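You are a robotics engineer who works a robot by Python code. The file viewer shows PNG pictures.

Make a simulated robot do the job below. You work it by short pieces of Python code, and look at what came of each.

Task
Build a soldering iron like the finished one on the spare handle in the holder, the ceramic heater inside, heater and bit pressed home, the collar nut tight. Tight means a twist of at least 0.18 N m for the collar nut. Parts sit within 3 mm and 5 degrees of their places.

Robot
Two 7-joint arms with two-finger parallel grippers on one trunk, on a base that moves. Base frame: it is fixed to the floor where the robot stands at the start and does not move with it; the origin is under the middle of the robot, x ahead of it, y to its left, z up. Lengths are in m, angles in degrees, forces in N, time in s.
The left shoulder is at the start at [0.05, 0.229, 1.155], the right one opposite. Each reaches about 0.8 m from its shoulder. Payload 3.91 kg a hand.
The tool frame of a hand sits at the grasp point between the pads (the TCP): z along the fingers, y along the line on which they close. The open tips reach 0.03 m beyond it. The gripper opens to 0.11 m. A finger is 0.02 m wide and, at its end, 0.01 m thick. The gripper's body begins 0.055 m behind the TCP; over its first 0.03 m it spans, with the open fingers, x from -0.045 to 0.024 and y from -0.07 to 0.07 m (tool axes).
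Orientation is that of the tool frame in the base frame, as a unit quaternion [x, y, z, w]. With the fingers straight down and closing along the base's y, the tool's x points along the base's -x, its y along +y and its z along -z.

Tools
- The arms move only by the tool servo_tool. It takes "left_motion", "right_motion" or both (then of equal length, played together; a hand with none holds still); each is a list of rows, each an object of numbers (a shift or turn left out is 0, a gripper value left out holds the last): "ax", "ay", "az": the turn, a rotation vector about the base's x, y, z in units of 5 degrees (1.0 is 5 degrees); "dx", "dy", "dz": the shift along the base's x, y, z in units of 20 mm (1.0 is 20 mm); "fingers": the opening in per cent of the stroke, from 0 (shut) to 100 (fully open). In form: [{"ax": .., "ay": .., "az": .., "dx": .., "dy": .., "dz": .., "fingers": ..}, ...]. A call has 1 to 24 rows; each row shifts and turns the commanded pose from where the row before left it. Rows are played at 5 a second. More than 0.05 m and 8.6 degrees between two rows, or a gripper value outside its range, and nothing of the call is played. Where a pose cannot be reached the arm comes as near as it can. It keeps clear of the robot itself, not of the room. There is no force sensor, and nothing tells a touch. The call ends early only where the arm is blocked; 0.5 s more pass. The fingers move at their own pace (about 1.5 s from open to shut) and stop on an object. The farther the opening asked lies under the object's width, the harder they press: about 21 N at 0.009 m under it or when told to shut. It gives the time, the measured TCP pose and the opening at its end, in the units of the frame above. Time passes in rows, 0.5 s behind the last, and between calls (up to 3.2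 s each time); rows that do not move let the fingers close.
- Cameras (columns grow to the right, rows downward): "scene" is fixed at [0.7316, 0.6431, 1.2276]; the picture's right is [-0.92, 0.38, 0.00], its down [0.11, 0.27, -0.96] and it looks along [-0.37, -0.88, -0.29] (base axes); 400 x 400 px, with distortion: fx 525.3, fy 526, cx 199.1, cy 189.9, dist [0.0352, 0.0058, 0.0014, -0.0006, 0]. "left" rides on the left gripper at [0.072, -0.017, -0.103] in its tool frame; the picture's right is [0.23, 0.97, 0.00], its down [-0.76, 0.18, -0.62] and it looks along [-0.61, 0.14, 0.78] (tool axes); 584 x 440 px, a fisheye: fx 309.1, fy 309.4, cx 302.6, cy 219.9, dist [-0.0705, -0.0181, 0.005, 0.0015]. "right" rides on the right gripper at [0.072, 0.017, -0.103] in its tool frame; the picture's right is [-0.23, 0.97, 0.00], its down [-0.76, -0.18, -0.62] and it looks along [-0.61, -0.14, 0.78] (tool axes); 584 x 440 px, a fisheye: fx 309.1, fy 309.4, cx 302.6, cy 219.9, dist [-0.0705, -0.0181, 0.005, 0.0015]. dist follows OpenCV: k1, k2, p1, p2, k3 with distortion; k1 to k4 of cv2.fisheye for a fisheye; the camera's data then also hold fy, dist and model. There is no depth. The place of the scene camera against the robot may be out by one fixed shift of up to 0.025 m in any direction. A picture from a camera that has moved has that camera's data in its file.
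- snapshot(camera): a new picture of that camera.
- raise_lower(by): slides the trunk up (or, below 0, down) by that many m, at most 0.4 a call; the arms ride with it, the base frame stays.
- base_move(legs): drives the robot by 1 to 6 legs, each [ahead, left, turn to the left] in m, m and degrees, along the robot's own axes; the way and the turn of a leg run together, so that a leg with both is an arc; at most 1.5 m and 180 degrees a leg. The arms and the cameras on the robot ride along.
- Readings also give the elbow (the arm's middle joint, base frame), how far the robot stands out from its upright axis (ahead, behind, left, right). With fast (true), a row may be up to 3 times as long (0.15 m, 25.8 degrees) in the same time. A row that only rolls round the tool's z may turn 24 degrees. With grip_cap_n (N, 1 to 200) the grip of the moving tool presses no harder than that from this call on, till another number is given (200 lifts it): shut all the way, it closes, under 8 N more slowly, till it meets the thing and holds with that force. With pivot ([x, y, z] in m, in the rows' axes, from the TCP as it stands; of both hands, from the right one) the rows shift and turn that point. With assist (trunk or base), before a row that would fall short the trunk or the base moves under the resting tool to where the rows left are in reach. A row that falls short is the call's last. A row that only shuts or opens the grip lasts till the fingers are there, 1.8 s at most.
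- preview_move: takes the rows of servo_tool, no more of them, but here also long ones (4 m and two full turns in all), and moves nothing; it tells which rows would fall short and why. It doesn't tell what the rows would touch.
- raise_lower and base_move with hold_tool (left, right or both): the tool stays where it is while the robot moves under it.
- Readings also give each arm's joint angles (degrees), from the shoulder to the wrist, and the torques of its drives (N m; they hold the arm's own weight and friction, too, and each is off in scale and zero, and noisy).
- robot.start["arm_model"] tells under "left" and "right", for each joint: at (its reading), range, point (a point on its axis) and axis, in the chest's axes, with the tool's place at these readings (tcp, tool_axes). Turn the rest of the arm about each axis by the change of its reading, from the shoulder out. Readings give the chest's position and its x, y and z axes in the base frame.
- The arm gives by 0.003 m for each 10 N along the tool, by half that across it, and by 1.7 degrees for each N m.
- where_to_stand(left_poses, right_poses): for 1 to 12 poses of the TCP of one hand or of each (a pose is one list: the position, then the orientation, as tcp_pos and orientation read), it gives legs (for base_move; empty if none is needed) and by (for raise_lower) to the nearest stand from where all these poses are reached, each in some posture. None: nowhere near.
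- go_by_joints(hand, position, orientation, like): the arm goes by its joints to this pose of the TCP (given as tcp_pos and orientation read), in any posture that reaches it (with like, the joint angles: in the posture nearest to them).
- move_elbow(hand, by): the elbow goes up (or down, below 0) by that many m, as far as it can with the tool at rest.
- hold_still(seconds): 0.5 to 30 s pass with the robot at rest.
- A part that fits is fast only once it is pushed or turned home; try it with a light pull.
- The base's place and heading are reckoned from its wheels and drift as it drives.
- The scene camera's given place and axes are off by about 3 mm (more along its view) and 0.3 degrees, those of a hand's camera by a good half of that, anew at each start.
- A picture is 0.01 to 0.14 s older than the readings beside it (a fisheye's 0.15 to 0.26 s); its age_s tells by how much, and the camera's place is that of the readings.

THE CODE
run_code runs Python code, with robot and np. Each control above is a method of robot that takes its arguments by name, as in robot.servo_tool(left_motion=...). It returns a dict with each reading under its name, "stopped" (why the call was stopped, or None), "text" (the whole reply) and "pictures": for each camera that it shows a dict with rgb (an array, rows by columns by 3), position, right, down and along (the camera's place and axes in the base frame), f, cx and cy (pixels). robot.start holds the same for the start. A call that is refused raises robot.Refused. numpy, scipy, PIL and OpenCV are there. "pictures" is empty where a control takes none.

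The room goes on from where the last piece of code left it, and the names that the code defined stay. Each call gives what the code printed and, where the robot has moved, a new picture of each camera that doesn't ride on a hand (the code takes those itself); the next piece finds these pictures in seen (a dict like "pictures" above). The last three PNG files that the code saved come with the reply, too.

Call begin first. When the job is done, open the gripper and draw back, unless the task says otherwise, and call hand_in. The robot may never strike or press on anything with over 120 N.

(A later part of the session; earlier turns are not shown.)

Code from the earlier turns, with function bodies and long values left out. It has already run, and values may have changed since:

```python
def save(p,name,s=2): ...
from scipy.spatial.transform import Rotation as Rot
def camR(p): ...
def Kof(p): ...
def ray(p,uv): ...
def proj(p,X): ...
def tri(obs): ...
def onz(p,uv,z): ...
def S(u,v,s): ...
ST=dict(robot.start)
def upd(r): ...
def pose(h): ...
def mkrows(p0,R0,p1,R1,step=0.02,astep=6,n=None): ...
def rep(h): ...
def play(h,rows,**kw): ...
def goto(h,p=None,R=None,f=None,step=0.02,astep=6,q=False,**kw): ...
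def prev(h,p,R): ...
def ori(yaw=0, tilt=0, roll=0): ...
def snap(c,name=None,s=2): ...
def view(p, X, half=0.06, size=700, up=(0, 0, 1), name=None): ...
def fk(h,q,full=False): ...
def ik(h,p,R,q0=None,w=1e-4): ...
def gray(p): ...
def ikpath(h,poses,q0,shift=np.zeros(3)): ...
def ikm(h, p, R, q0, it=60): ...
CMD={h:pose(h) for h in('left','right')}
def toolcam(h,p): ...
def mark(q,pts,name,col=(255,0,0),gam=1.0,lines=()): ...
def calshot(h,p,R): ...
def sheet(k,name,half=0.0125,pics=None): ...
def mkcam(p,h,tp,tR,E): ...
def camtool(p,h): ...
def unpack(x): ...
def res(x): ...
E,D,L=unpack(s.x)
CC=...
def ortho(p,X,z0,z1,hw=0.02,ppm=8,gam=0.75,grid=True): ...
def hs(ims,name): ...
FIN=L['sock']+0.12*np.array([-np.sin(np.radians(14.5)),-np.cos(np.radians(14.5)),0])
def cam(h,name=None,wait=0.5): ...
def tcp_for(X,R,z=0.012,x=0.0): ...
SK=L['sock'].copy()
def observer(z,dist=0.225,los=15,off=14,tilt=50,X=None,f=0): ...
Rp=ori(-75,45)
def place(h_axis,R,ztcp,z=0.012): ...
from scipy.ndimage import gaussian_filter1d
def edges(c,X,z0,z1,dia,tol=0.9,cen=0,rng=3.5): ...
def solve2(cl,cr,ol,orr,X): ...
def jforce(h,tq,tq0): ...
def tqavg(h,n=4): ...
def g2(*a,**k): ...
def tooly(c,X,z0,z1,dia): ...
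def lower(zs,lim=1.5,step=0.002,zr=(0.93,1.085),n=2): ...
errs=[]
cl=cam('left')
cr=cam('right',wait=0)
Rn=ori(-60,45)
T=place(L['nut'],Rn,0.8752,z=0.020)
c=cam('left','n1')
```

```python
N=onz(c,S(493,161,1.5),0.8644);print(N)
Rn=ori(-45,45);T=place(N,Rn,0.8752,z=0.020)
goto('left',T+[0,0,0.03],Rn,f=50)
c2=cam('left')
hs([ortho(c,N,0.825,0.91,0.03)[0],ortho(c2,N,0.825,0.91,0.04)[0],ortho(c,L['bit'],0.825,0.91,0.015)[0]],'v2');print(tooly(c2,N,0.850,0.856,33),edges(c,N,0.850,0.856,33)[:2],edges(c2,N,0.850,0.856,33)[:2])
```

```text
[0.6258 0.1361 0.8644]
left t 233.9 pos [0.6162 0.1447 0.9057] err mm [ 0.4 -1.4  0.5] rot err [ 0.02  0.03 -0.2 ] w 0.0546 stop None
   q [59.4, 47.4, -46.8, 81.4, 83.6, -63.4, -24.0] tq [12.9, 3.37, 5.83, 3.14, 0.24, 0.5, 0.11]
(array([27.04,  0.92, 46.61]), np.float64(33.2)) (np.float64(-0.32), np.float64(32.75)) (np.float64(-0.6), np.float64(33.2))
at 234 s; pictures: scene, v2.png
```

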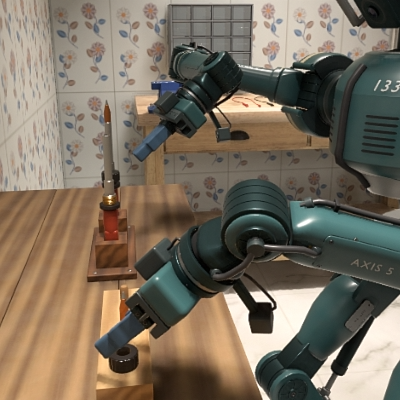

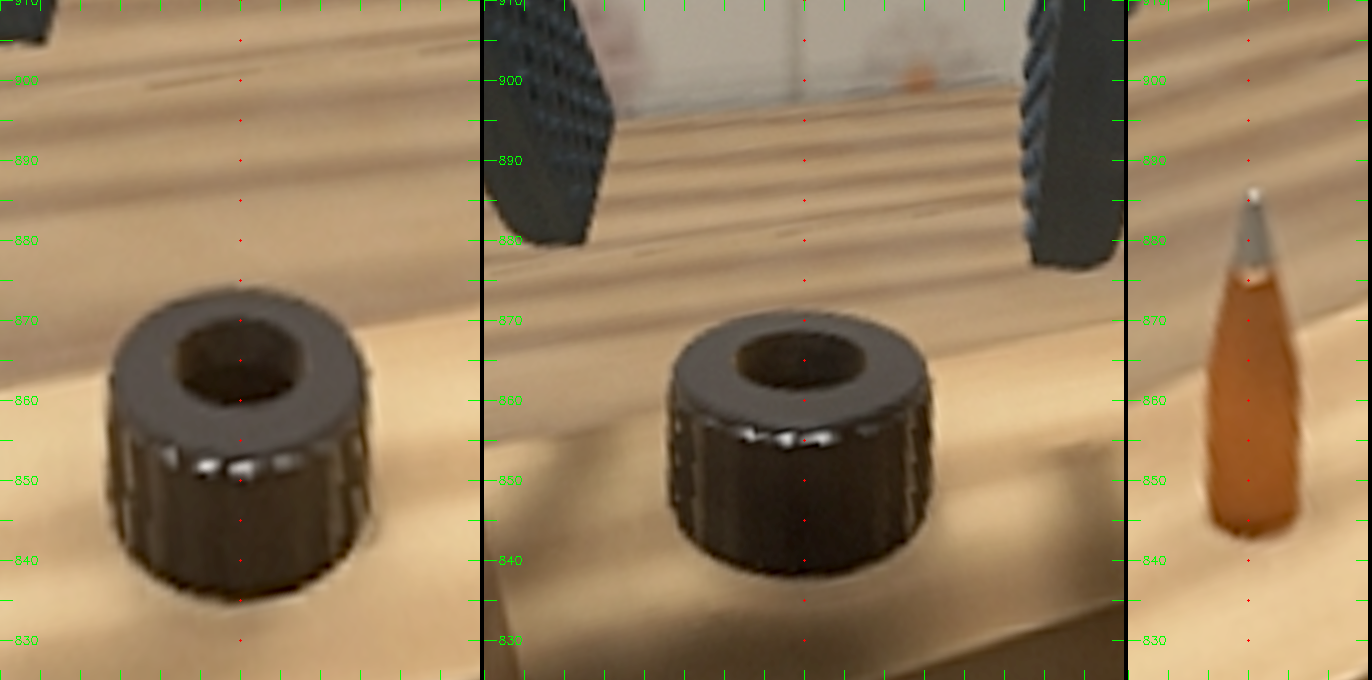

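```python
goto('left',T+[0.0005,-0.0005,0.004],step=0.006,q=True);tq0=tqavg('left',2)
ok=lower([T[2]])
c=cam('left');print(tooly(c,N,0.850,0.856,33))
if ok:
    play('left',[dict(fingers=f) for f in (42,36,32,29,24,15,0)]);rep('left')
    c2=cam('left')
    goto('left',CMD['left'][0]+[0,0,0.02],step=0.004)
    c3=cam('left')
    hs([ortho(cc,N,0.825,0.91,0.03)[0] for cc in(c,c2,c3)],'v1')
```

```text
cmd z 0.8752 F [ 0.27 -0.17 -0.11] [ 0.8 -0.1 -0.1] 0.0546
(array([ 6.27,  0.39, 24.86]), np.float64(33.05))
left t 240.9 pos [0.6172 0.1456 0.8752] err mm [0.9 0.  0. ] rot err [0.05 0.06 0.08] w 0.0309 stop None
   q [56.3, 46.9, -47.1, 80.5, 82.9, -60.3, -25.6] tq [13.07, 3.49, 5.68, 3.23, 0.24, 0.49, 0.11]
left t 242.9 pos [0.6168 0.1456 0.895 ] err mm [ 0.5  0.  -0.2] rot err [ 0.03  0.18 -0.07] w 0.0309 stop None
   q [59.0, 47.6, -48.2, 81.2, 83.9, -61.8, -24.1] tq [13.36, 3.1, 5.95, 2.85, 0.32, 0.46, 0.05]
at 243 s; pictures: scene, v1.png
```

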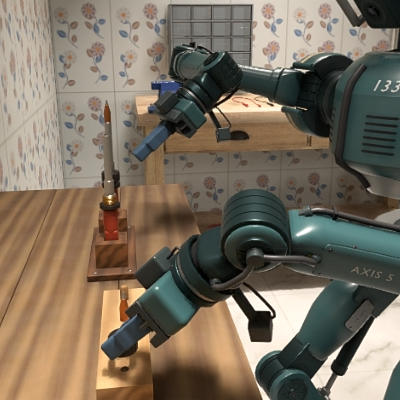

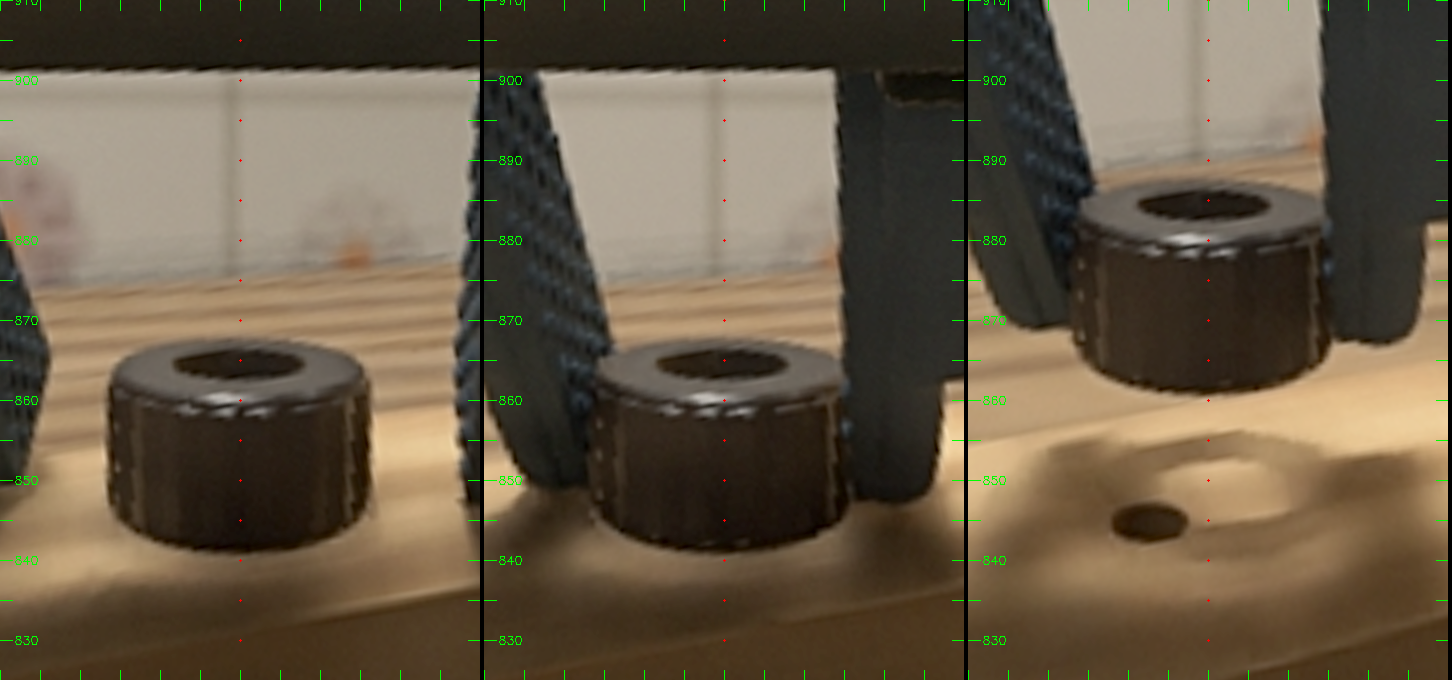

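```python
observer(1.065)
goto('left',CMD['left'][0]*[1,1,0]+[0,0,1.115],q=True)
goto('left',place(SK+[0,-0.0003,0],Rp,1.115,z=0.020),Rp,q=True)
goto('left',CMD['left'][0]*[1,1,0]+[0,0,1.085],step=0.008)
cl=cam('left');cr=cam('right',wait=0)
hs([ortho(cl,SK,0.99,1.10,0.03)[0],ortho(cr,SK,0.99,1.10,0.03)[0]],'v1')
for c in(cl,cr): print('sleeve',edges(c,SK,0.985,0.995,12)[:2],edges(c,SK,1.035,1.045,12)[:2],'nut',edges(c,SK,1.058,1.061,33)[:2],edges(c,SK,1.066,1.070,33)[:2])
```

```text
right t 244.3 pos [ 0.4733 -0.2429  1.0546] err mm [-0.1  1.6  0.7] rot err [0.13 0.05 0.07] w 0.0001 stop None
   q [108.7, 44.3, -87.4, 126.1, -119.2, 86.8, -98.6] tq [10.24, -1.36, 5.31, -1.91, -0.84, -0.04, -0.07]
left t 251.9 pos [ 0.5632 -0.1598  1.086 ] err mm [ 1.6 -1.7  1. ] rot err [0.23 0.09 0.01] w 0.0309 stop None
   q [85.4, 10.7, -51.9, 70.4, 86.7, -80.7, -19.1] tq [15.4, -0.69, 4.81, 2.2, 0.11, 0.63, 0.11]
sleeve (np.float64(0.33), np.float64(12.15)) (np.float64(0.67), np.float64(11.35)) nut (np.float64(-0.65), np.float64(32.4)) (np.float64(-0.95), np.float64(32.7))
sleeve (np.float64(-0.95), np.float64(12.2)) (np.float64(-0.9), np.float64(12.2)) nut (np.float64(0.53), np.float64(33.05)) (np.float64(0.55), np.float64(32.6))
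at 252 s; pictures: scene, v1.png
```

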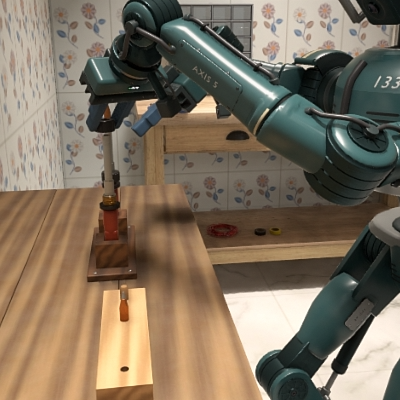

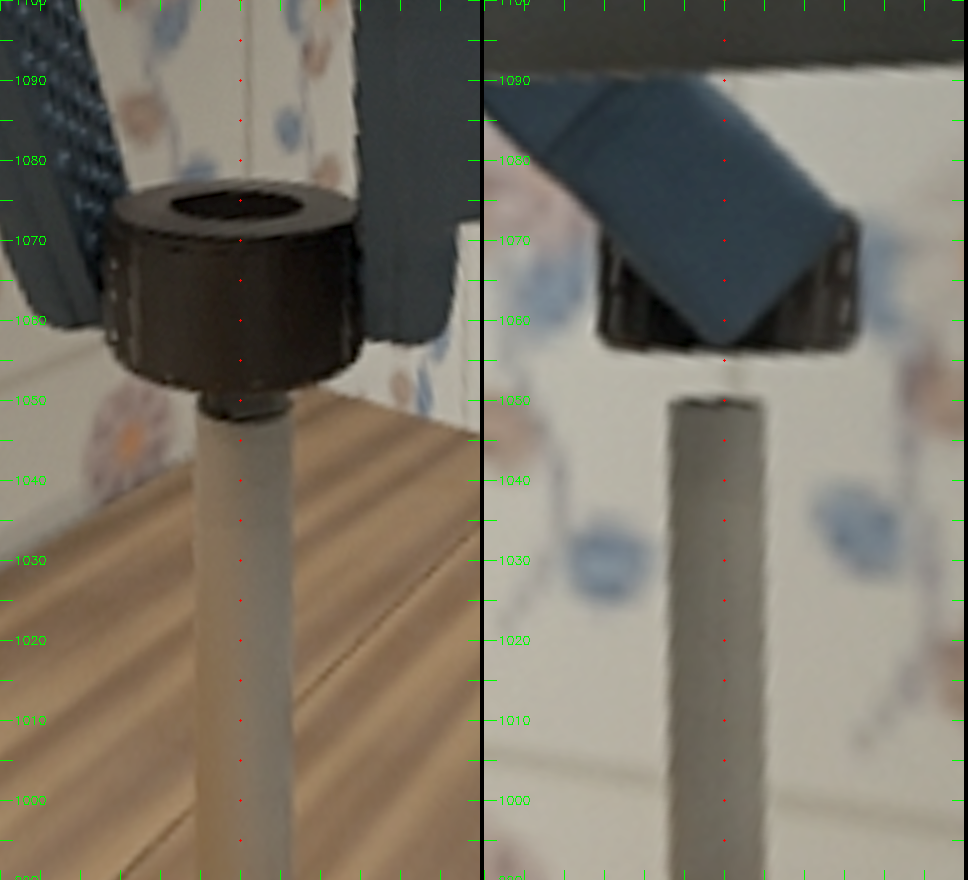

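```python
goto('left',CMD['left'][0]-solve2(cl,cr,-0.9,1.45,SK),q=True)
tq0=tqavg('left',3)
ok=lower([1.07,1.06,1.03,1.0],step=0.003)
observer(1.0)
cl=cam('left');cr=cam('right',wait=0)
hs([ortho(cl,SK,0.925,1.025,0.03)[0],ortho(cr,SK,0.925,1.025,0.03)[0]],'v1')
for c in(cl,cr): print('stub',edges(c,SK,0.940,0.947,22)[:2],'sleeve',edges(c,SK,0.956,0.963,15.8)[:2],'nut',edges(c,SK,0.973,0.976,33)[:2],edges(c,SK,0.98,0.984,33)[:2])
```

```text
cmd z 1.0700 F [-0.1  -0.01 -0.07] [ 0.3 -1.  -0.2] 0.0309
cmd z 1.0600 F [-0.13  0.12  0.1 ] [ 0.2 -1.8  0.9] 0.0309
cmd z 1.0300 F [-0.18  0.32  0.42] [ 1.  -1.7  0.2] 0.0309
cmd z 1.0000 F [-0.35 -0.15  0.19] [ 0.7 -0.4  0.2] 0.0309
right t 266.9 pos [ 0.4731 -0.2437  0.9884] err mm [-0.3  0.8 -0.5] rot err [0.03 0.05 0.03] w 0.0001 stop None
   q [100.6, 44.9, -93.5, 129.8, -131.6, 84.0, -92.8] tq [10.09, -1.15, 5.4, -0.96, -0.74, -0.11, 0.0]
stub (np.float64(-0.3), np.float64(22.3)) sleeve (np.float64(0.02), np.float64(15.85)) nut (np.float64(-0.28), np.float64(32.95)) (np.float64(0.25), np.float64(32.1))
stub (np.float64(-0.55), np.float64(22.0)) sleeve (np.float64(-0.67), np.float64(15.85)) nut (np.float64(-0.3), np.float64(33.3)) (np.float64(-0.25), np.float64(32.9))
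at 267 s; pictures: scene, v1.png
```

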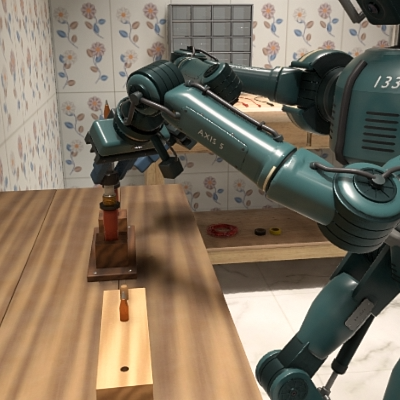

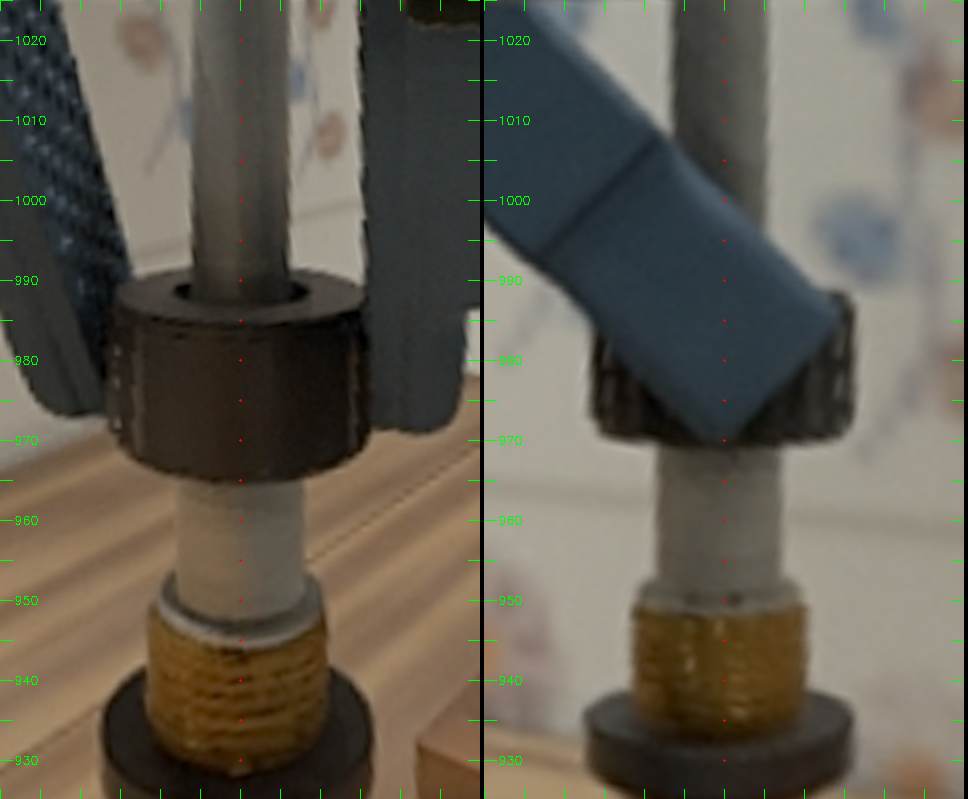

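```python
goto('left',CMD['left'][0]-solve2(cl,cr,0.0,0.3,SK),q=True)
tq0=tqavg('left',3)
ok=lower([0.994,0.991,0.987,0.983,0.9805,0.979,0.9775,0.976,0.9745,0.973,0.9715,0.970],lim=1.5,step=0.0015)
cl=cam('left');cr=cam('right',wait=0)
hs([ortho(cl,SK,0.92,1.0,0.03,ppm=10)[0],ortho(cr,SK,0.92,1.0,0.03,ppm=10)[0]],'v1')
```

```text
cmd z 0.9940 F [ 0.09 -0.18 -0.02] [ 1.4 -2.1 -0.2] 0.0309
cmd z 0.9910 F [ 0.08 -0.38 -0.03] [ 0.3 -1.2  1.6] 0.0309
cmd z 0.9870 F [ 0.1  -0.36  0.05] [ 0.2 -0.6  1. ] 0.0309
cmd z 0.9830 F [ 0.34 -0.49 -0.41] [ 0.7 -1.4  0.2] 0.0309
cmd z 0.9805 F [-0.12 -0.39  0.02] [ 1.5 -1.2  0.1] 0.0309
cmd z 0.9790 F [ 0.02 -0.3  -0.09] [ 2.3 -1.3  0.2] 0.0309
cmd z 0.9775 F [-0.1   0.02  0.23] [ 0.5 -0.8  0.1] 0.0309
cmd z 0.9760 F [-0.83  0.16 -2.64] [ 1.2 -1.9  1.8] 0.0309
at 283 s; pictures: scene, v1.png
```

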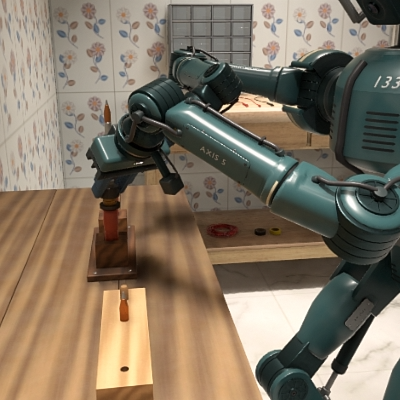

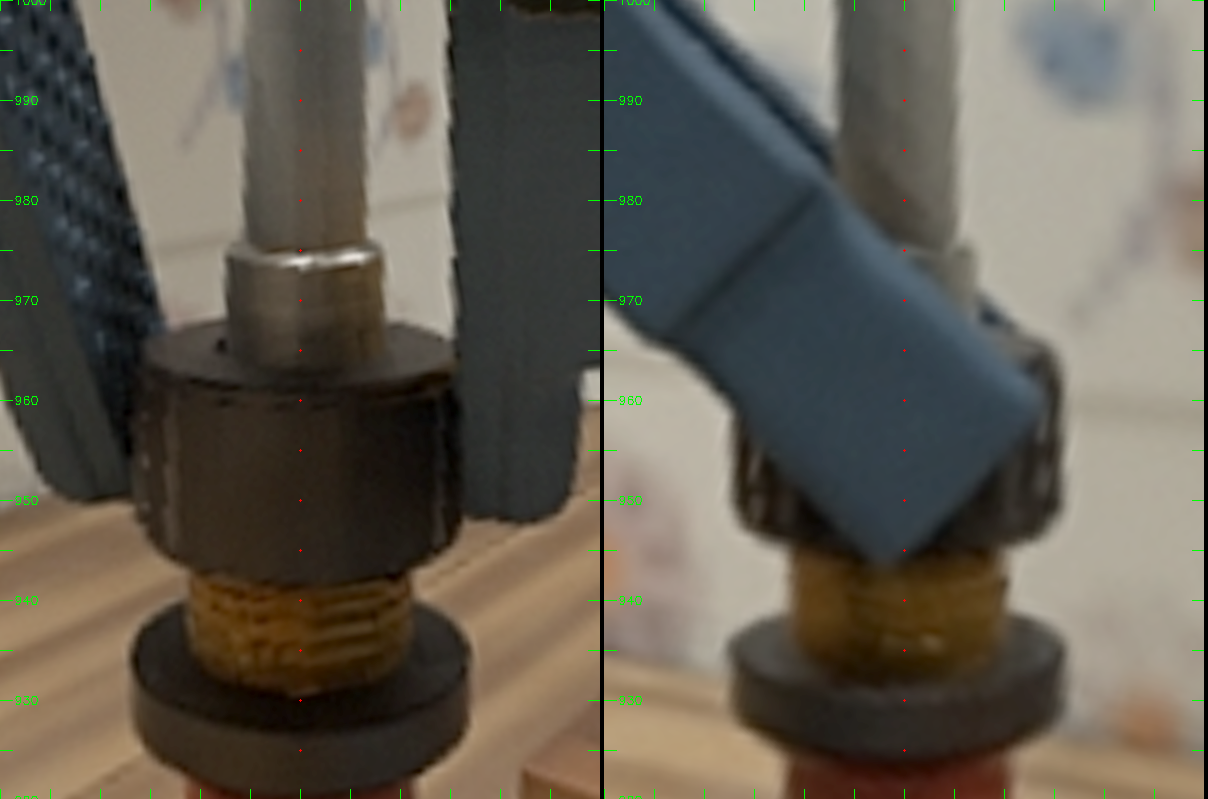

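```python
goto('left',CMD['left'][0]*[1,1,0]+[0,0,0.9772],q=True)
goto('right',CMD['right'][0]+[-0.07,-0.02,0.0],q=True)
goto('right',[0.36,-0.37,1.0],ori(20,50))
AX=SK+np.array([-0.0002,0.0006,0]);BIAS=np.array([0.0009,-0.0011,0])
off=Rot.from_euler('z',75,degrees=True).apply(AX-(CMD['left'][0]+BIAS));print('offset fwd,left',off[:2])
OFF=np.array([off[0],off[1],0])
def npose(psi,z):
    p=AX-Rot.from_euler('z',psi,degrees=True).apply(OFF)-BIAS;p[2]=z;return p,ori(psi,45)
def arc(psi0,psi1,z0,z1,astep=6):
    n=int(np.ceil(abs(psi1-psi0)/astep-1e-9));rows=[];p,R=CMD['left']
    for i in range(1,n+1):
        p1,R1=npose(psi0+(psi1-psi0)*i/n,z0+(z1-z0)*i/n);rows+=mkrows(p,R,p1,R1,n=1);p,R=p1,R1
    return [{k:float(v) for k,v in r.items()} for r in rows],(p,R)
print(robot.preview_move(left_motion=arc(-75,10,0.9772,0.9772)[0])['text'])
print(robot.preview_move(left_motion=arc(-75,-105,0.9772,0.9772)[0])['text'])
q=np.array(ST['left_joint angles'])
for psi in(-105,-90,-45,-15,10):
    qq,e=ik('left',*npose(psi,0.97),q);print(psi,np.round(qq),round(e,4))
```

```text
right t 285.3 pos [ 0.4082 -0.265   0.99  ] err mm [ 48.2 105.  -10. ] rot err [  0.22   0.5  -18.47] w 0.0001 stop None
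   q [101.7, 51.8, -91.7, 143.7, -129.1, 89.2, -88.6] tq [9.03, -0.86, 4.59, -1.21, -0.73, -0.06, -0.1]
offset fwd,left [0.0137 0.0006]
every row is in reach
every row is in reach
-105 [ 77.   3. -50.  48.  94. -90. -63.] 0.0
-90 [ 73.  10. -52.  66.  90. -80. -43.] 0.0
-45 [ 68.  13. -56.  92.  52. -75.  20.] 0.0
-15 [ 68.   4. -59.  93.  28. -92.  51.] 0.0
10 [  73.   -5.  -65.   82.   21. -105.   73.] 0.0
at 285 s; pictures: scene
```

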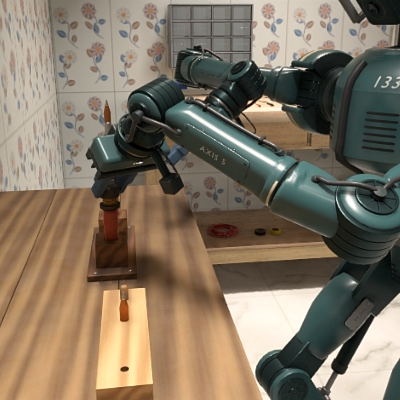

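```python
CMD['right']=pose('right')
r=prev('right',[0.42,-0.44,1.03],ori(20,35))
if 'every row is in reach' in r['text']:
    goto('right',[0.42,-0.44,1.03],ori(20,35))
    CMD['right']=pose('right');cr=cam('right');save(cr,'v1.png',1.5)
```

```text
every row is in reach
right t 287.6 pos [ 0.4178 -0.4392  1.0303] err mm [-2.2  0.8  0.3] rot err [-0.13 -0.35 -0.26] w 0.0001 stop None
   q [105.4, 86.4, -82.8, 125.0, -88.4, 74.7, -159.4] tq [5.57, -2.91, 4.71, -1.02, -0.34, -0.36, 0.03]
at 288 s; pictures: scene, v1.png
```

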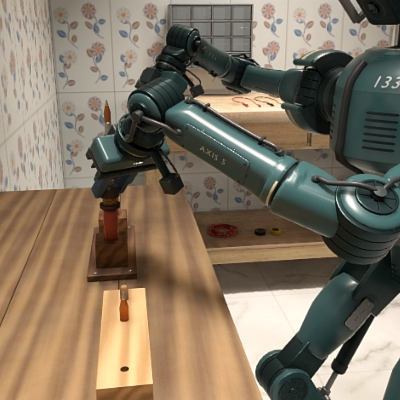

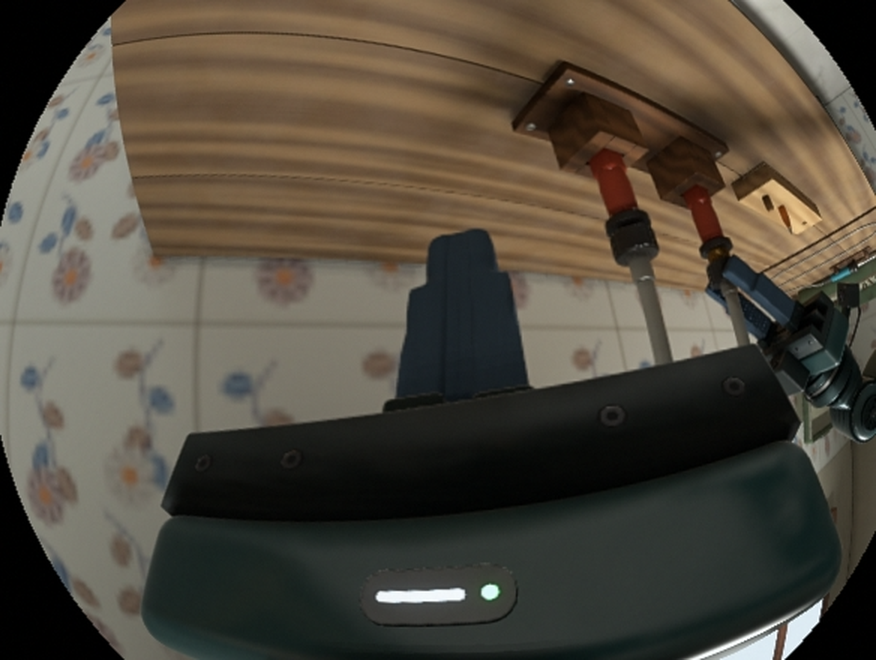

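```python
PSI=-75.;ZC=0.9772
def turn(psi,z=None,astep=6):
    global PSI,ZC
    z=ZC if z is None else z
    if abs(psi-PSI)<1e-6: ok=goto('left',*npose(psi,z),q=True,step=0.002)
    else:
        rows,end=arc(PSI,psi,ZC,z,astep);CMD['left']=end;ok=play('left',rows)
    PSI,ZC=psi,z
    e=(pose('left')[0]-CMD['left'][0])*1e3;er=(pose('left')[1]*CMD['left'][1].inv()).as_rotvec(degrees=True)
    if not ok or np.linalg.norm(e)>7 or np.linalg.norm(er)>2: raise RuntimeError('off: %s %s'%(e,er))
    return e,er
def nutview(c,ppm=8): return ortho(c,AX,0.92,0.985,0.025,ppm=ppm)[0]
ims=[]
for psi in(-50,-25,0):
    e,er=turn(psi,astep=4);tq=tqavg('left',2);c=cam('left',wait=0);ims.append(nutview(c))
    print(psi,np.round(e,1),np.round(er,2),tq,ST['left_joint angles'],ST['left_gripper_width'])
hs(ims,'v1');save(cam('right',wait=0),'v2.png',1.5)
```

```text
-50 [-0.3 -0.5 -0.4] [ 0.1   0.06 -0.63] [15.08  -1.44   6.665  2.93  -0.19   0.81   0.35 ] [73.0, 16.0, -60.1, 90.5, 60.5, -70.7, 15.1] 0.0314
-25 [ 0.2 -1.1  0.6] [-0.11  0.05 -0.68] [13.99   0.705  6.35   1.48  -1.055  0.01   0.375] [74.5, 10.8, -64.7, 94.0, 41.5, -81.9, 46.5] 0.0312
0 [ 0.2 -1.6  1.3] [ 0.16  0.08 -0.68] [13.96   0.4    5.645  1.485 -1.27  -0.345  0.46 ] [76.4, 0.6, -67.4, 87.2, 29.6, -98.3, 68.4] 0.0305
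at 296 s; pictures: scene, v1.png, v2.png
```

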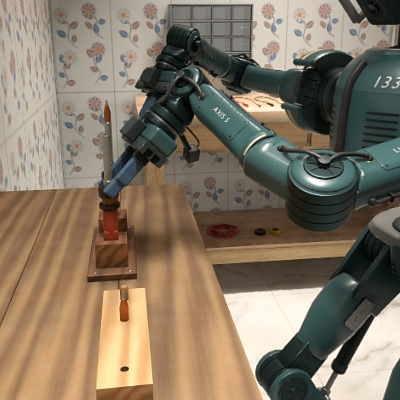

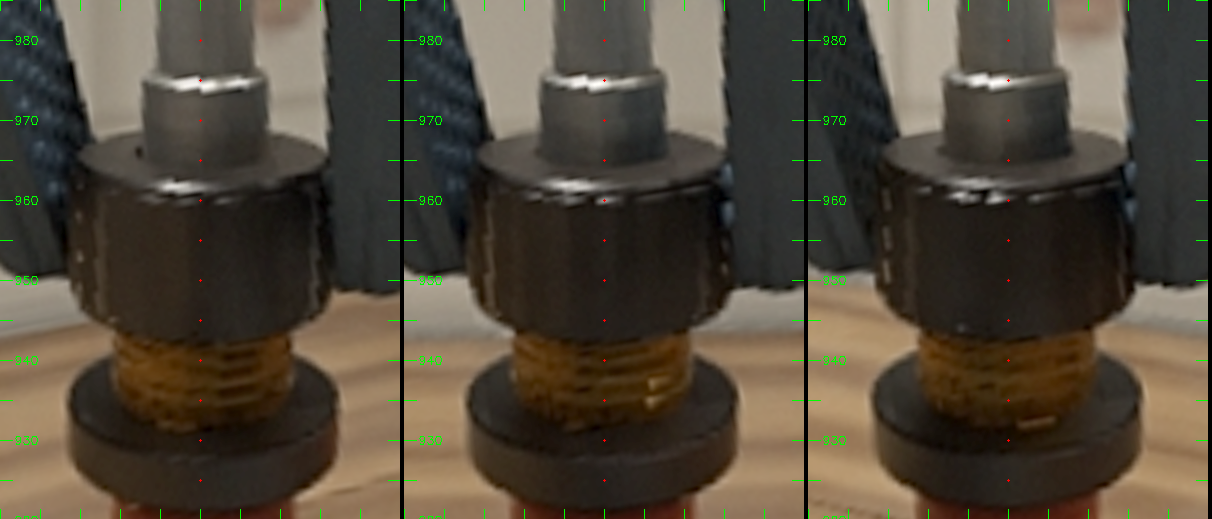

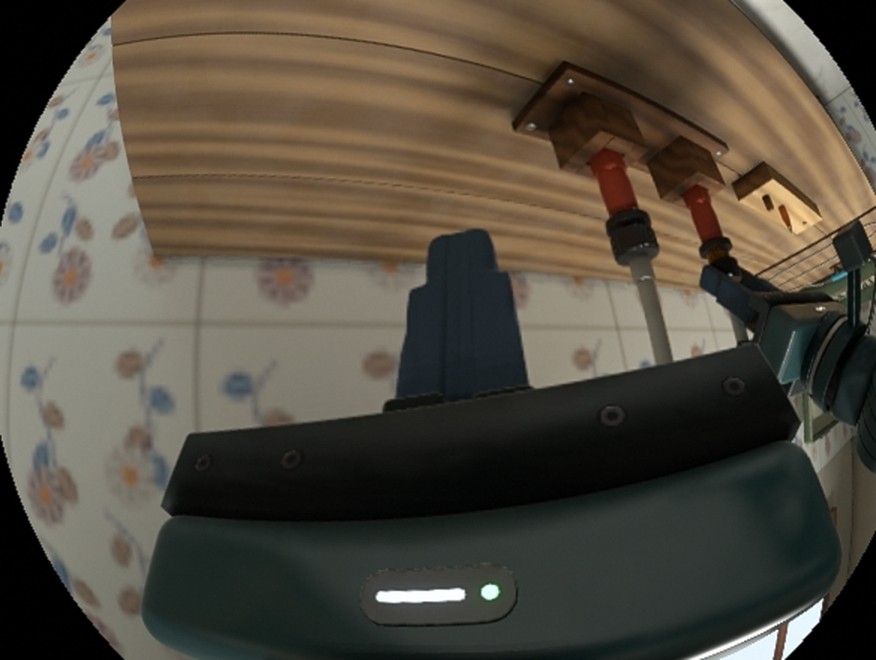

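```python
ims=[]
for psi in(-2,-6,-15,-25):
    e,er=turn(psi,0.9768,astep=3);tq=tqavg('left',3);c=cam('left',wait=0);ims.append(nutview(c,7))
    print(psi,np.round(e,1),np.round(er,2),np.round(tq,2),ST['left_gripper_width'])
hs(ims,'v1')
```

```text
-2 [ 0.3 -1.3  1.7] [-0.1   0.23  0.47] [13.98 -0.39  5.49  1.78 -1.06 -0.24  0.12] 0.0305
-6 [ 0.2 -0.7  0.6] [-0.02  0.4   0.4 ] [13.61 -0.93  5.5   2.1  -0.78  0.19  0.12] 0.0305
-15 [ 1.6 -1.   0.4] [-0.14 -0.15  0.28] [13.85 -1.27  5.49  2.03 -0.72  0.19  0.11] 0.0305
-25 [ 1.3 -0.3  0.9] [-0.26  0.02  0.26] [13.74 -0.92  5.57  2.   -0.68  0.22  0.08] 0.0305
at 306 s; pictures: scene, v1.png
```

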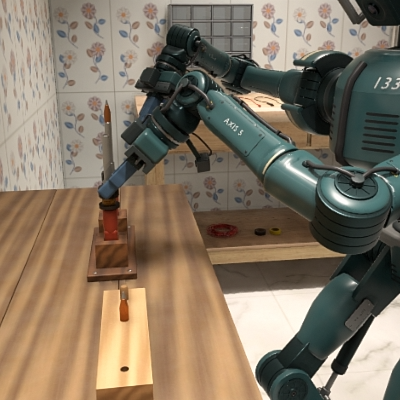

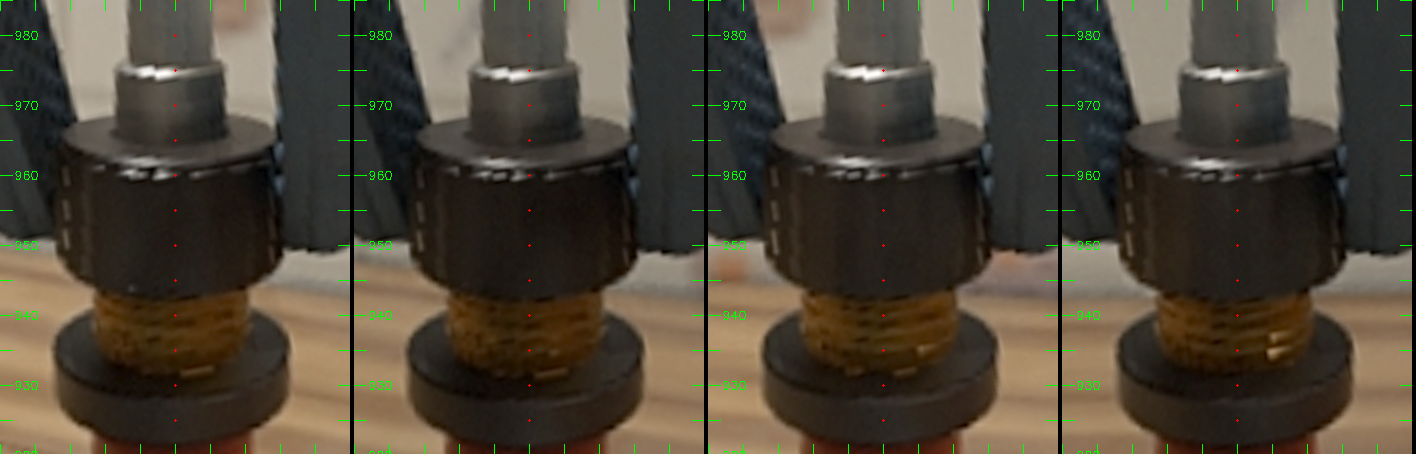

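```python
ims=[];LOADED={}
for psi,z in((-50,0.9765),(-75,0.9762),(-100,0.976)):
    e,er=turn(psi,z,astep=4);tq=tqavg('left',3);c=cam('left',wait=0);ims.append(nutview(c,7));LOADED[psi]=tq
    print(psi,np.round(e,1),np.round(er,2),np.round(tq,2),ST['left_gripper_width'],ST['left_joint angles'])
play('left',[dict(fingers=f) for f in (30,42,42)])
BASE={}
for psi in(-100,-75,-50,-25,0):
    e,er=turn(psi,astep=7);tq=tqavg('left',3);BASE[psi]=tq
    if psi in(-100,0): c=cam('left',wait=0);ims.append(nutview(c,7))
    print(psi,np.round(e,1),np.round(er,2),np.round(tq,2),ST['left_gripper_width'],ST['left_joint angles'],np.round(jforce('left',LOADED[psi],tq),1) if psi in LOADED else '')
hs(ims,'v1')
```

```text
-50 [0.9 0.  1.5] [-0.16 -0.03  0.28] [14.31 -0.7   5.89  2.15 -0.43  0.51  0.08] 0.0305 [73.0, 16.2, -61.0, 90.8, 59.8, -70.0, 16.7]
-75 [0.2 0.3 0. ] [-0.1  -0.37  0.28] [14.84 -0.62  5.31  2.84  0.21  0.52  0.11] 0.0305 [72.9, 15.1, -56.2, 78.1, 82.0, -71.1, -21.2]
-100 [ 1.6 -0.7  1.3] [ 0.08 -0.25  0.09] [15.51 -0.44  4.29  3.81  0.66  0.    0.14] 0.0305 [77.2, 6.5, -52.8, 54.8, 95.7, -85.5, -56.3]
-100 [ 1.6 -0.6  1.3] [ 0.25 -0.32  0.37] [15.99 -0.91  4.42  3.5   0.52  0.29  0.12] 0.0459 [77.2, 6.5, -52.8, 54.8, 95.7, -85.6, -56.3] [-1.5  0.9 -0.1]
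-75 [ 0.7 -1.1  1. ] [ 0.15 -0.11  0.18] [14.92 -0.92  5.4   2.79  0.19  0.52  0.1 ] 0.0459 [73.8, 15.3, -57.3, 77.9, 83.0, -70.6, -21.1] [-0.1  0.1 -0.1]
-50 [ 0.4 -0.7  1.4] [-0.05 -0.13  0.18] [13.95 -0.55  5.84  2.29 -0.22  0.56  0.11] 0.0459 [73.9, 16.7, -61.9, 90.8, 60.7, -69.4, 16.6] [0.8 0.3 0.1]
-25 [ 1.1 -1.1  1.6] [-0.09 -0.13  0.11] [13.73 -1.01  5.71  2.13 -0.55  0.37  0.1 ] 0.0459 [75.6, 11.2, -66.3, 94.0, 41.9, -81.4, 48.2] 
0 [ 1.2 -0.   1.2] [-0.24 -0.03  0.27] [13.55 -1.01  5.39  2.1  -0.71  0.17  0.09] 0.0459 [77.7, 1.3, -69.6, 87.1, 31.2, -97.2, 70.7]
at 329 s; pictures: scene, v1.png
```

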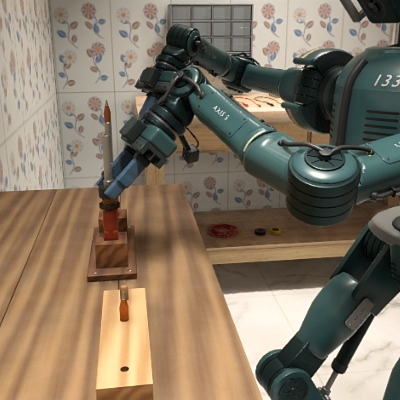

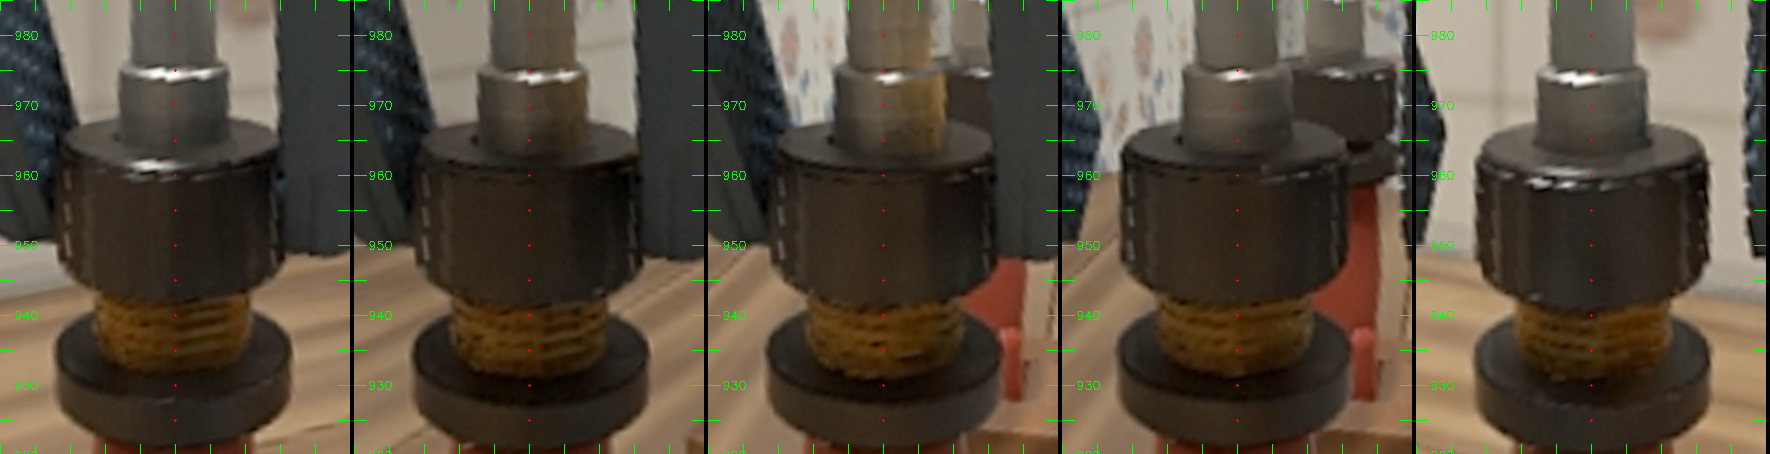

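```python
def gap(c):
    # height of nut's lower front edge above the stub's foot, from the brass band
    d=AX-c['position'];d[2]=0;d/=np.linalg.norm(d)
    im,_=ortho(c,AX-d*0.011,0.928,0.955,hw=0.004,ppm=20,gam=1,grid=False)
    pr=gaussian_filter1d((im[...,0].astype(float)-im[...,2]).mean(1),3);z=955-np.arange(len(pr))/20
    th=pr.min()+0.4*(np.percentile(pr,85)-pr.min());i=np.where(pr>th)[0]
    return round(z[i[0]]-z[i[-1]],2),round(z[i[-1]],1)
c=cam('left',wait=0);print('gap',gap(c));G0=gap(c)[0]
def stroke(zg,ends=(-100,),drop=0.0008,lim=0.12):
    turn(0,zg)
    play('left',[dict(fingers=f) for f in (34,30,24,0)])
    tight=False
    for psi in ends:
        e,er=turn(psi,zg-0.0003-drop*psi/-100,astep=5);tq=tqavg('left',3)
        b=BASE.get(psi);M=(tq[6]-0.105)/0.707
        print('  psi',psi,'err',np.round(e,1),'rot',round(er[2],2),'Mz %.2f'%M,'F',np.round(jforce('left',tq,b),1) if b is not None else '','w',ST['left_gripper_width'])
        if abs(M)>lim: tight=True;break
    return tight
def back():
    play('left',[dict(fingers=f) for f in (30,42,42)])
    turn(0,astep=7);c=cam('left');print('gap',gap(c));return c
ims=[nutview(c,7)];zg=0.9755
for k in range(3):
    t=stroke(zg,(-50,-100))
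    if t: break
    c=back();ims.append(nutview(c,7));zg=0.9755-(G0-gap(c)[0])*1e-3
hs(ims,'v1')
```

```text
gap (np.float64(8.55), np.float64(936.8))
  psi -50 err [1.6 0.7 0.5] rot 0.08 Mz -0.02 F [-0.3  1.   0.2] w 0.0312
  psi -100 err [ 1.3 -0.5  0.9] rot 0.05 Mz 0.12 F [-2.3  1.3 -0.1] w 0.0312
at 338 s; pictures: scene, v1.png
```

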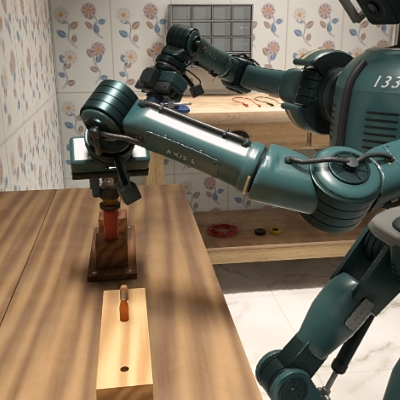

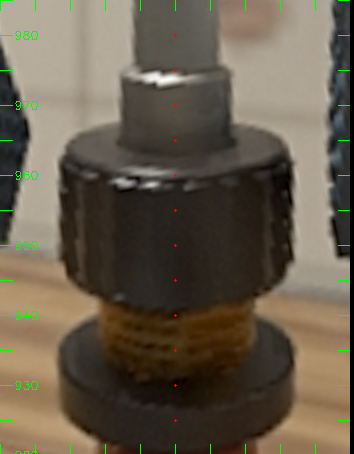

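```python
def npose(psi,z):
    p=AX-Rot.from_euler('z',psi,degrees=True).apply(OFF)-BIAS+np.array([0.0009,-0.0005,0])*np.clip((-60-psi)/40,0,1);p[2]=z;return p,ori(psi,45)
def stroke(zg,ends=(-100,),drop=0.0008,lim=0.10):
    turn(0,zg)
    play('left',[dict(fingers=f) for f in (34,30,24,0)])
    for psi in ends:
        e,er=turn(psi,zg-0.0003-drop*psi/-100,astep=5);tq=tqavg('left',3)
        b=BASE.get(psi);M=(tq[6]-0.105)/0.707
        print('  psi',psi,'err',np.round(e,1),'rot',round(er[2],2),'Mz %.2f'%M,'F',np.round(jforce('left',tq,b),1) if b is not None else '','w',ST['left_gripper_width'])
        if M<-lim or M>0.25: return True
    return False
c=back();ims=[nutview(c,6)];zg=0.9755-(G0-gap(c)[0])*1e-3
for k in range(4):
    t=stroke(zg,(-50,-100))
    if t: break
    c=back();ims.append(nutview(c,6));zg=0.9755-(G0-gap(c)[0])*1e-3
hs(ims,'v1')
```

```text
gap (np.float64(8.05), np.float64(936.4))
  psi -50 err [ 2.  -1.7  1.1] rot 0.18 Mz 0.09 F [-1.9  1.3 -0.4] w 0.0311
  psi -100 err [ 0.9 -0.4  1.6] rot 0.24 Mz 0.22 F [-2.3  1.9 -0.1] w 0.0311
gap (np.float64(8.5), np.float64(935.6))
  psi -50 err [ 1.3 -1.   1.5] rot 0.15 Mz 0.00 F [0.  0.6 0.2] w 0.0305
  psi -100 err [ 0.  -1.2  1.6] rot 0.27 Mz 0.01 F [-0.2  0.6  0.4] w 0.0305
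gap (np.float64(7.25), np.float64(936.2))
  psi -50 err [ 1.6 -1.1  2.7] rot 0.13 Mz 0.04 F [-1.8  1.5 -2.1] w 0.0312
  psi -100 err [ 1.1 -0.6  1.9] rot 0.09 Mz 0.05 F [-0.4  0.3 -2.3] w 0.0312
gap (np.float64(7.2), np.float64(935.6))
  psi -50 err [0.4 0.1 1.4] rot 0.29 Mz 0.04 F [-1.4  1.2 -2.5] w 0.0312
  psi -100 err [ 0.  -2.3  2.9] rot 0.47 Mz 0.14 F [-1.1  1.1 -2.4] w 0.0312
gap (np.float64(7.3), np.float64(935.2))
at 401 s; pictures: scene, v1.png
```

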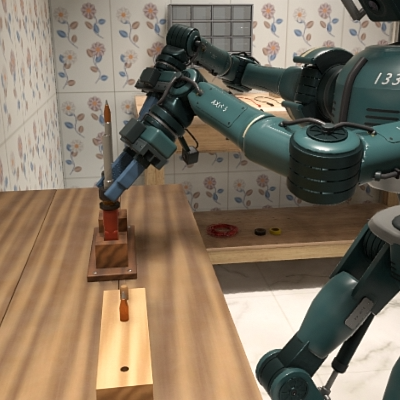

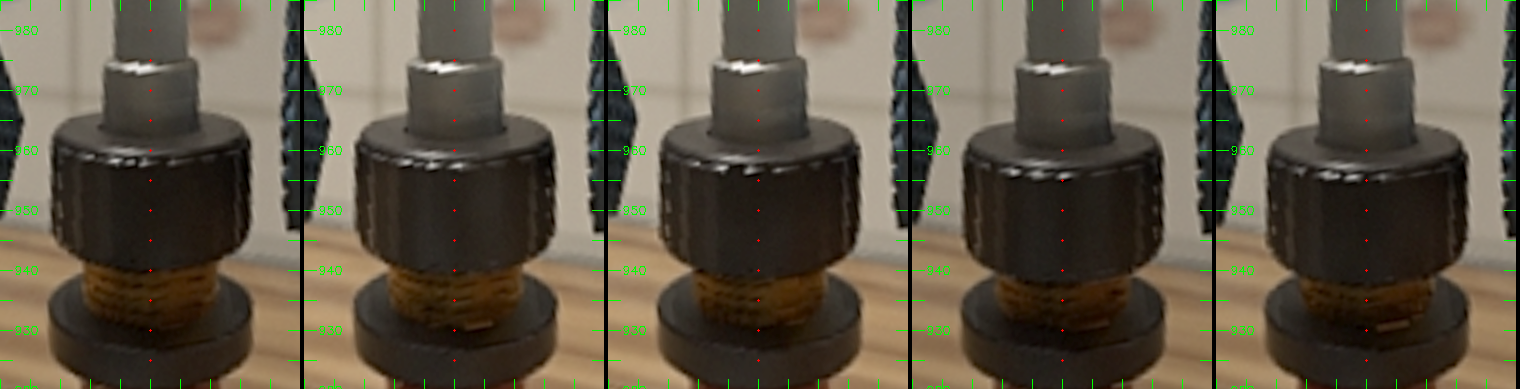

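```python
def nb(c): return sum(gap(c))
ims=[]
for k in range(5):
    zg=0.9755-(945.35-nb(c))*1e-3
    t=stroke(zg,(-50,-100),drop=0.0005)
    if t: break
    c=back();ims.append(nutview(c,6));print('nut bottom',nb(c))
if ims: hs(ims,'v1')
```

```text
psi -50 err [ 1.3 -0.9  1.2] rot 0.35 Mz -0.04 F [0.8 1.5 0.7] w 0.0305
  psi -100 err [ 0.1 -2.2  1.7] rot 0.55 Mz -0.03 F [0.4 1.1 0.8] w 0.0305
gap (np.float64(6.7), np.float64(935.8))
nut bottom 942.5
  psi -50 err [ 1.1 -1.8  3. ] rot 0.71 Mz 0.04 F [-0.3  0.7 -2.7] w 0.0316
  psi -100 err [ 0.9 -1.   1.8] rot 0.53 Mz 0.00 F [ 0.1  0.4 -2.2] w 0.0316
gap (np.float64(5.5), np.float64(936.7))
nut bottom 942.2
  psi -50 err [ 1.7 -1.3  2.9] rot 0.49 Mz -0.08 F [ 0.1  3.1 -2.1] w 0.0313
  psi -100 err [ 0.9 -2.   2.3] rot 0.66 Mz 0.02 F [-0.1  1.6 -2.5] w 0.0313
gap (np.float64(12.0), np.float64(928.1))
nut bottom 940.1
  psi -50 err [ 1.2 -1.7  1.5] rot 0.67 Mz 0.01 F [ 0.2  0.9 -2.1] w 0.0305
  psi -100 err [-0.5 -1.4  1.8] rot 0.29 Mz -0.05 F [ 1.1  1.1 -1.9] w 0.0305
gap (np.float64(12.7), np.float64(928.1))
nut bottom 940.8000000000001
  psi -50 err [ 1.7 -3.2  1.2] rot 0.75 Mz -0.18 F [2.5 2.3 0.6] w 0.0313
at 465 s; pictures: scene, v1.png
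```

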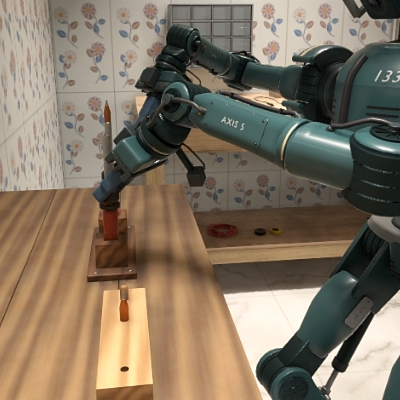

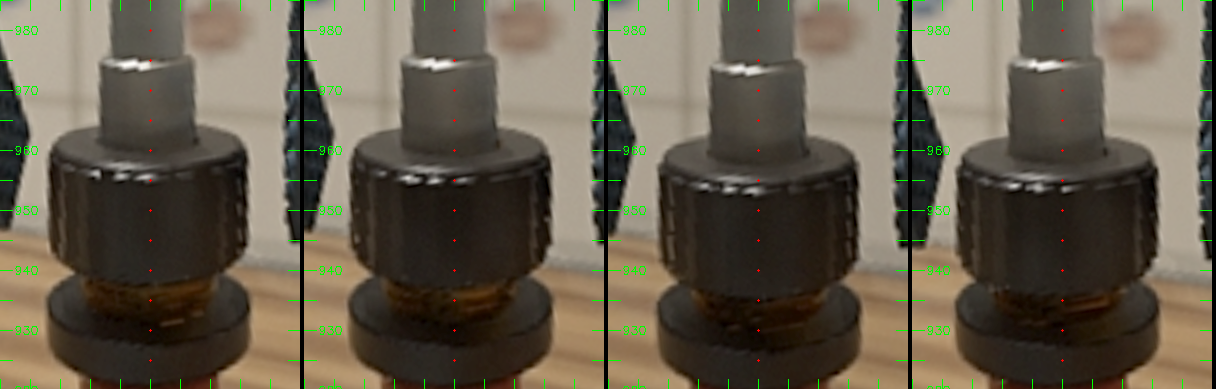

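```python
play('left',[dict(fingers=f) for f in (30,42,42)])
def recentre(psis=(-50,-40,-30,-20,-10,0)):
    global BIAS
    es=[];rs=[]
    for psi in psis:
        turn(psi,astep=7);c=cam('left');p=c['raw'];a,b=camtool(p,'left')
        es+=[a-CMD['left'][0],p['tcp'][0]-CMD['left'][0]];rs+=[(x*CMD['left'][1].inv()).as_rotvec(degrees=True) for x in(b,p['tcp'][1])]
    e=np.mean(es,0);r=np.mean(rs,0);print('drift',e*1e3,r,'sd',np.std(es,0)*1e3)
    CMD['left']=(CMD['left'][0]+e,Rot.from_rotvec(r,degrees=True)*CMD['left'][1]);BIAS=np.zeros(3)
    return e
e=recentre();turn(0,ZC+e[2])
c=cam('left');print(pose('left')[0]-CMD['left'][0],ZC)
print(edges(c,AX,0.929,0.931,33.3)[:2],edges(c,AX,0.965,0.972,15.8)[:2],tooly(c,AX,0.965,0.972,15.8))
hs([ortho(c,AX,0.92,0.985,0.025,ppm=10)[0],ortho(CC[12],FIN,0.92,0.985,0.025,ppm=10)[0],ortho(CC[10],FIN,0.92,0.985,0.025,ppm=10)[0]],'v1')
```

```text
drift [ 1.295  -1.4155  0.3357] [0.1197 0.1137 0.5783] sd [1.151  0.784  0.5107]
[0.0021 0.0005 0.0002] 0.970735650909089
(np.float64(-0.25), np.float64(33.9)) (np.float64(-0.27), np.float64(15.85)) (array([-7.67,  0.48, 10.59]), np.float64(15.85))
at 474 s; pictures: scene, v1.png
```

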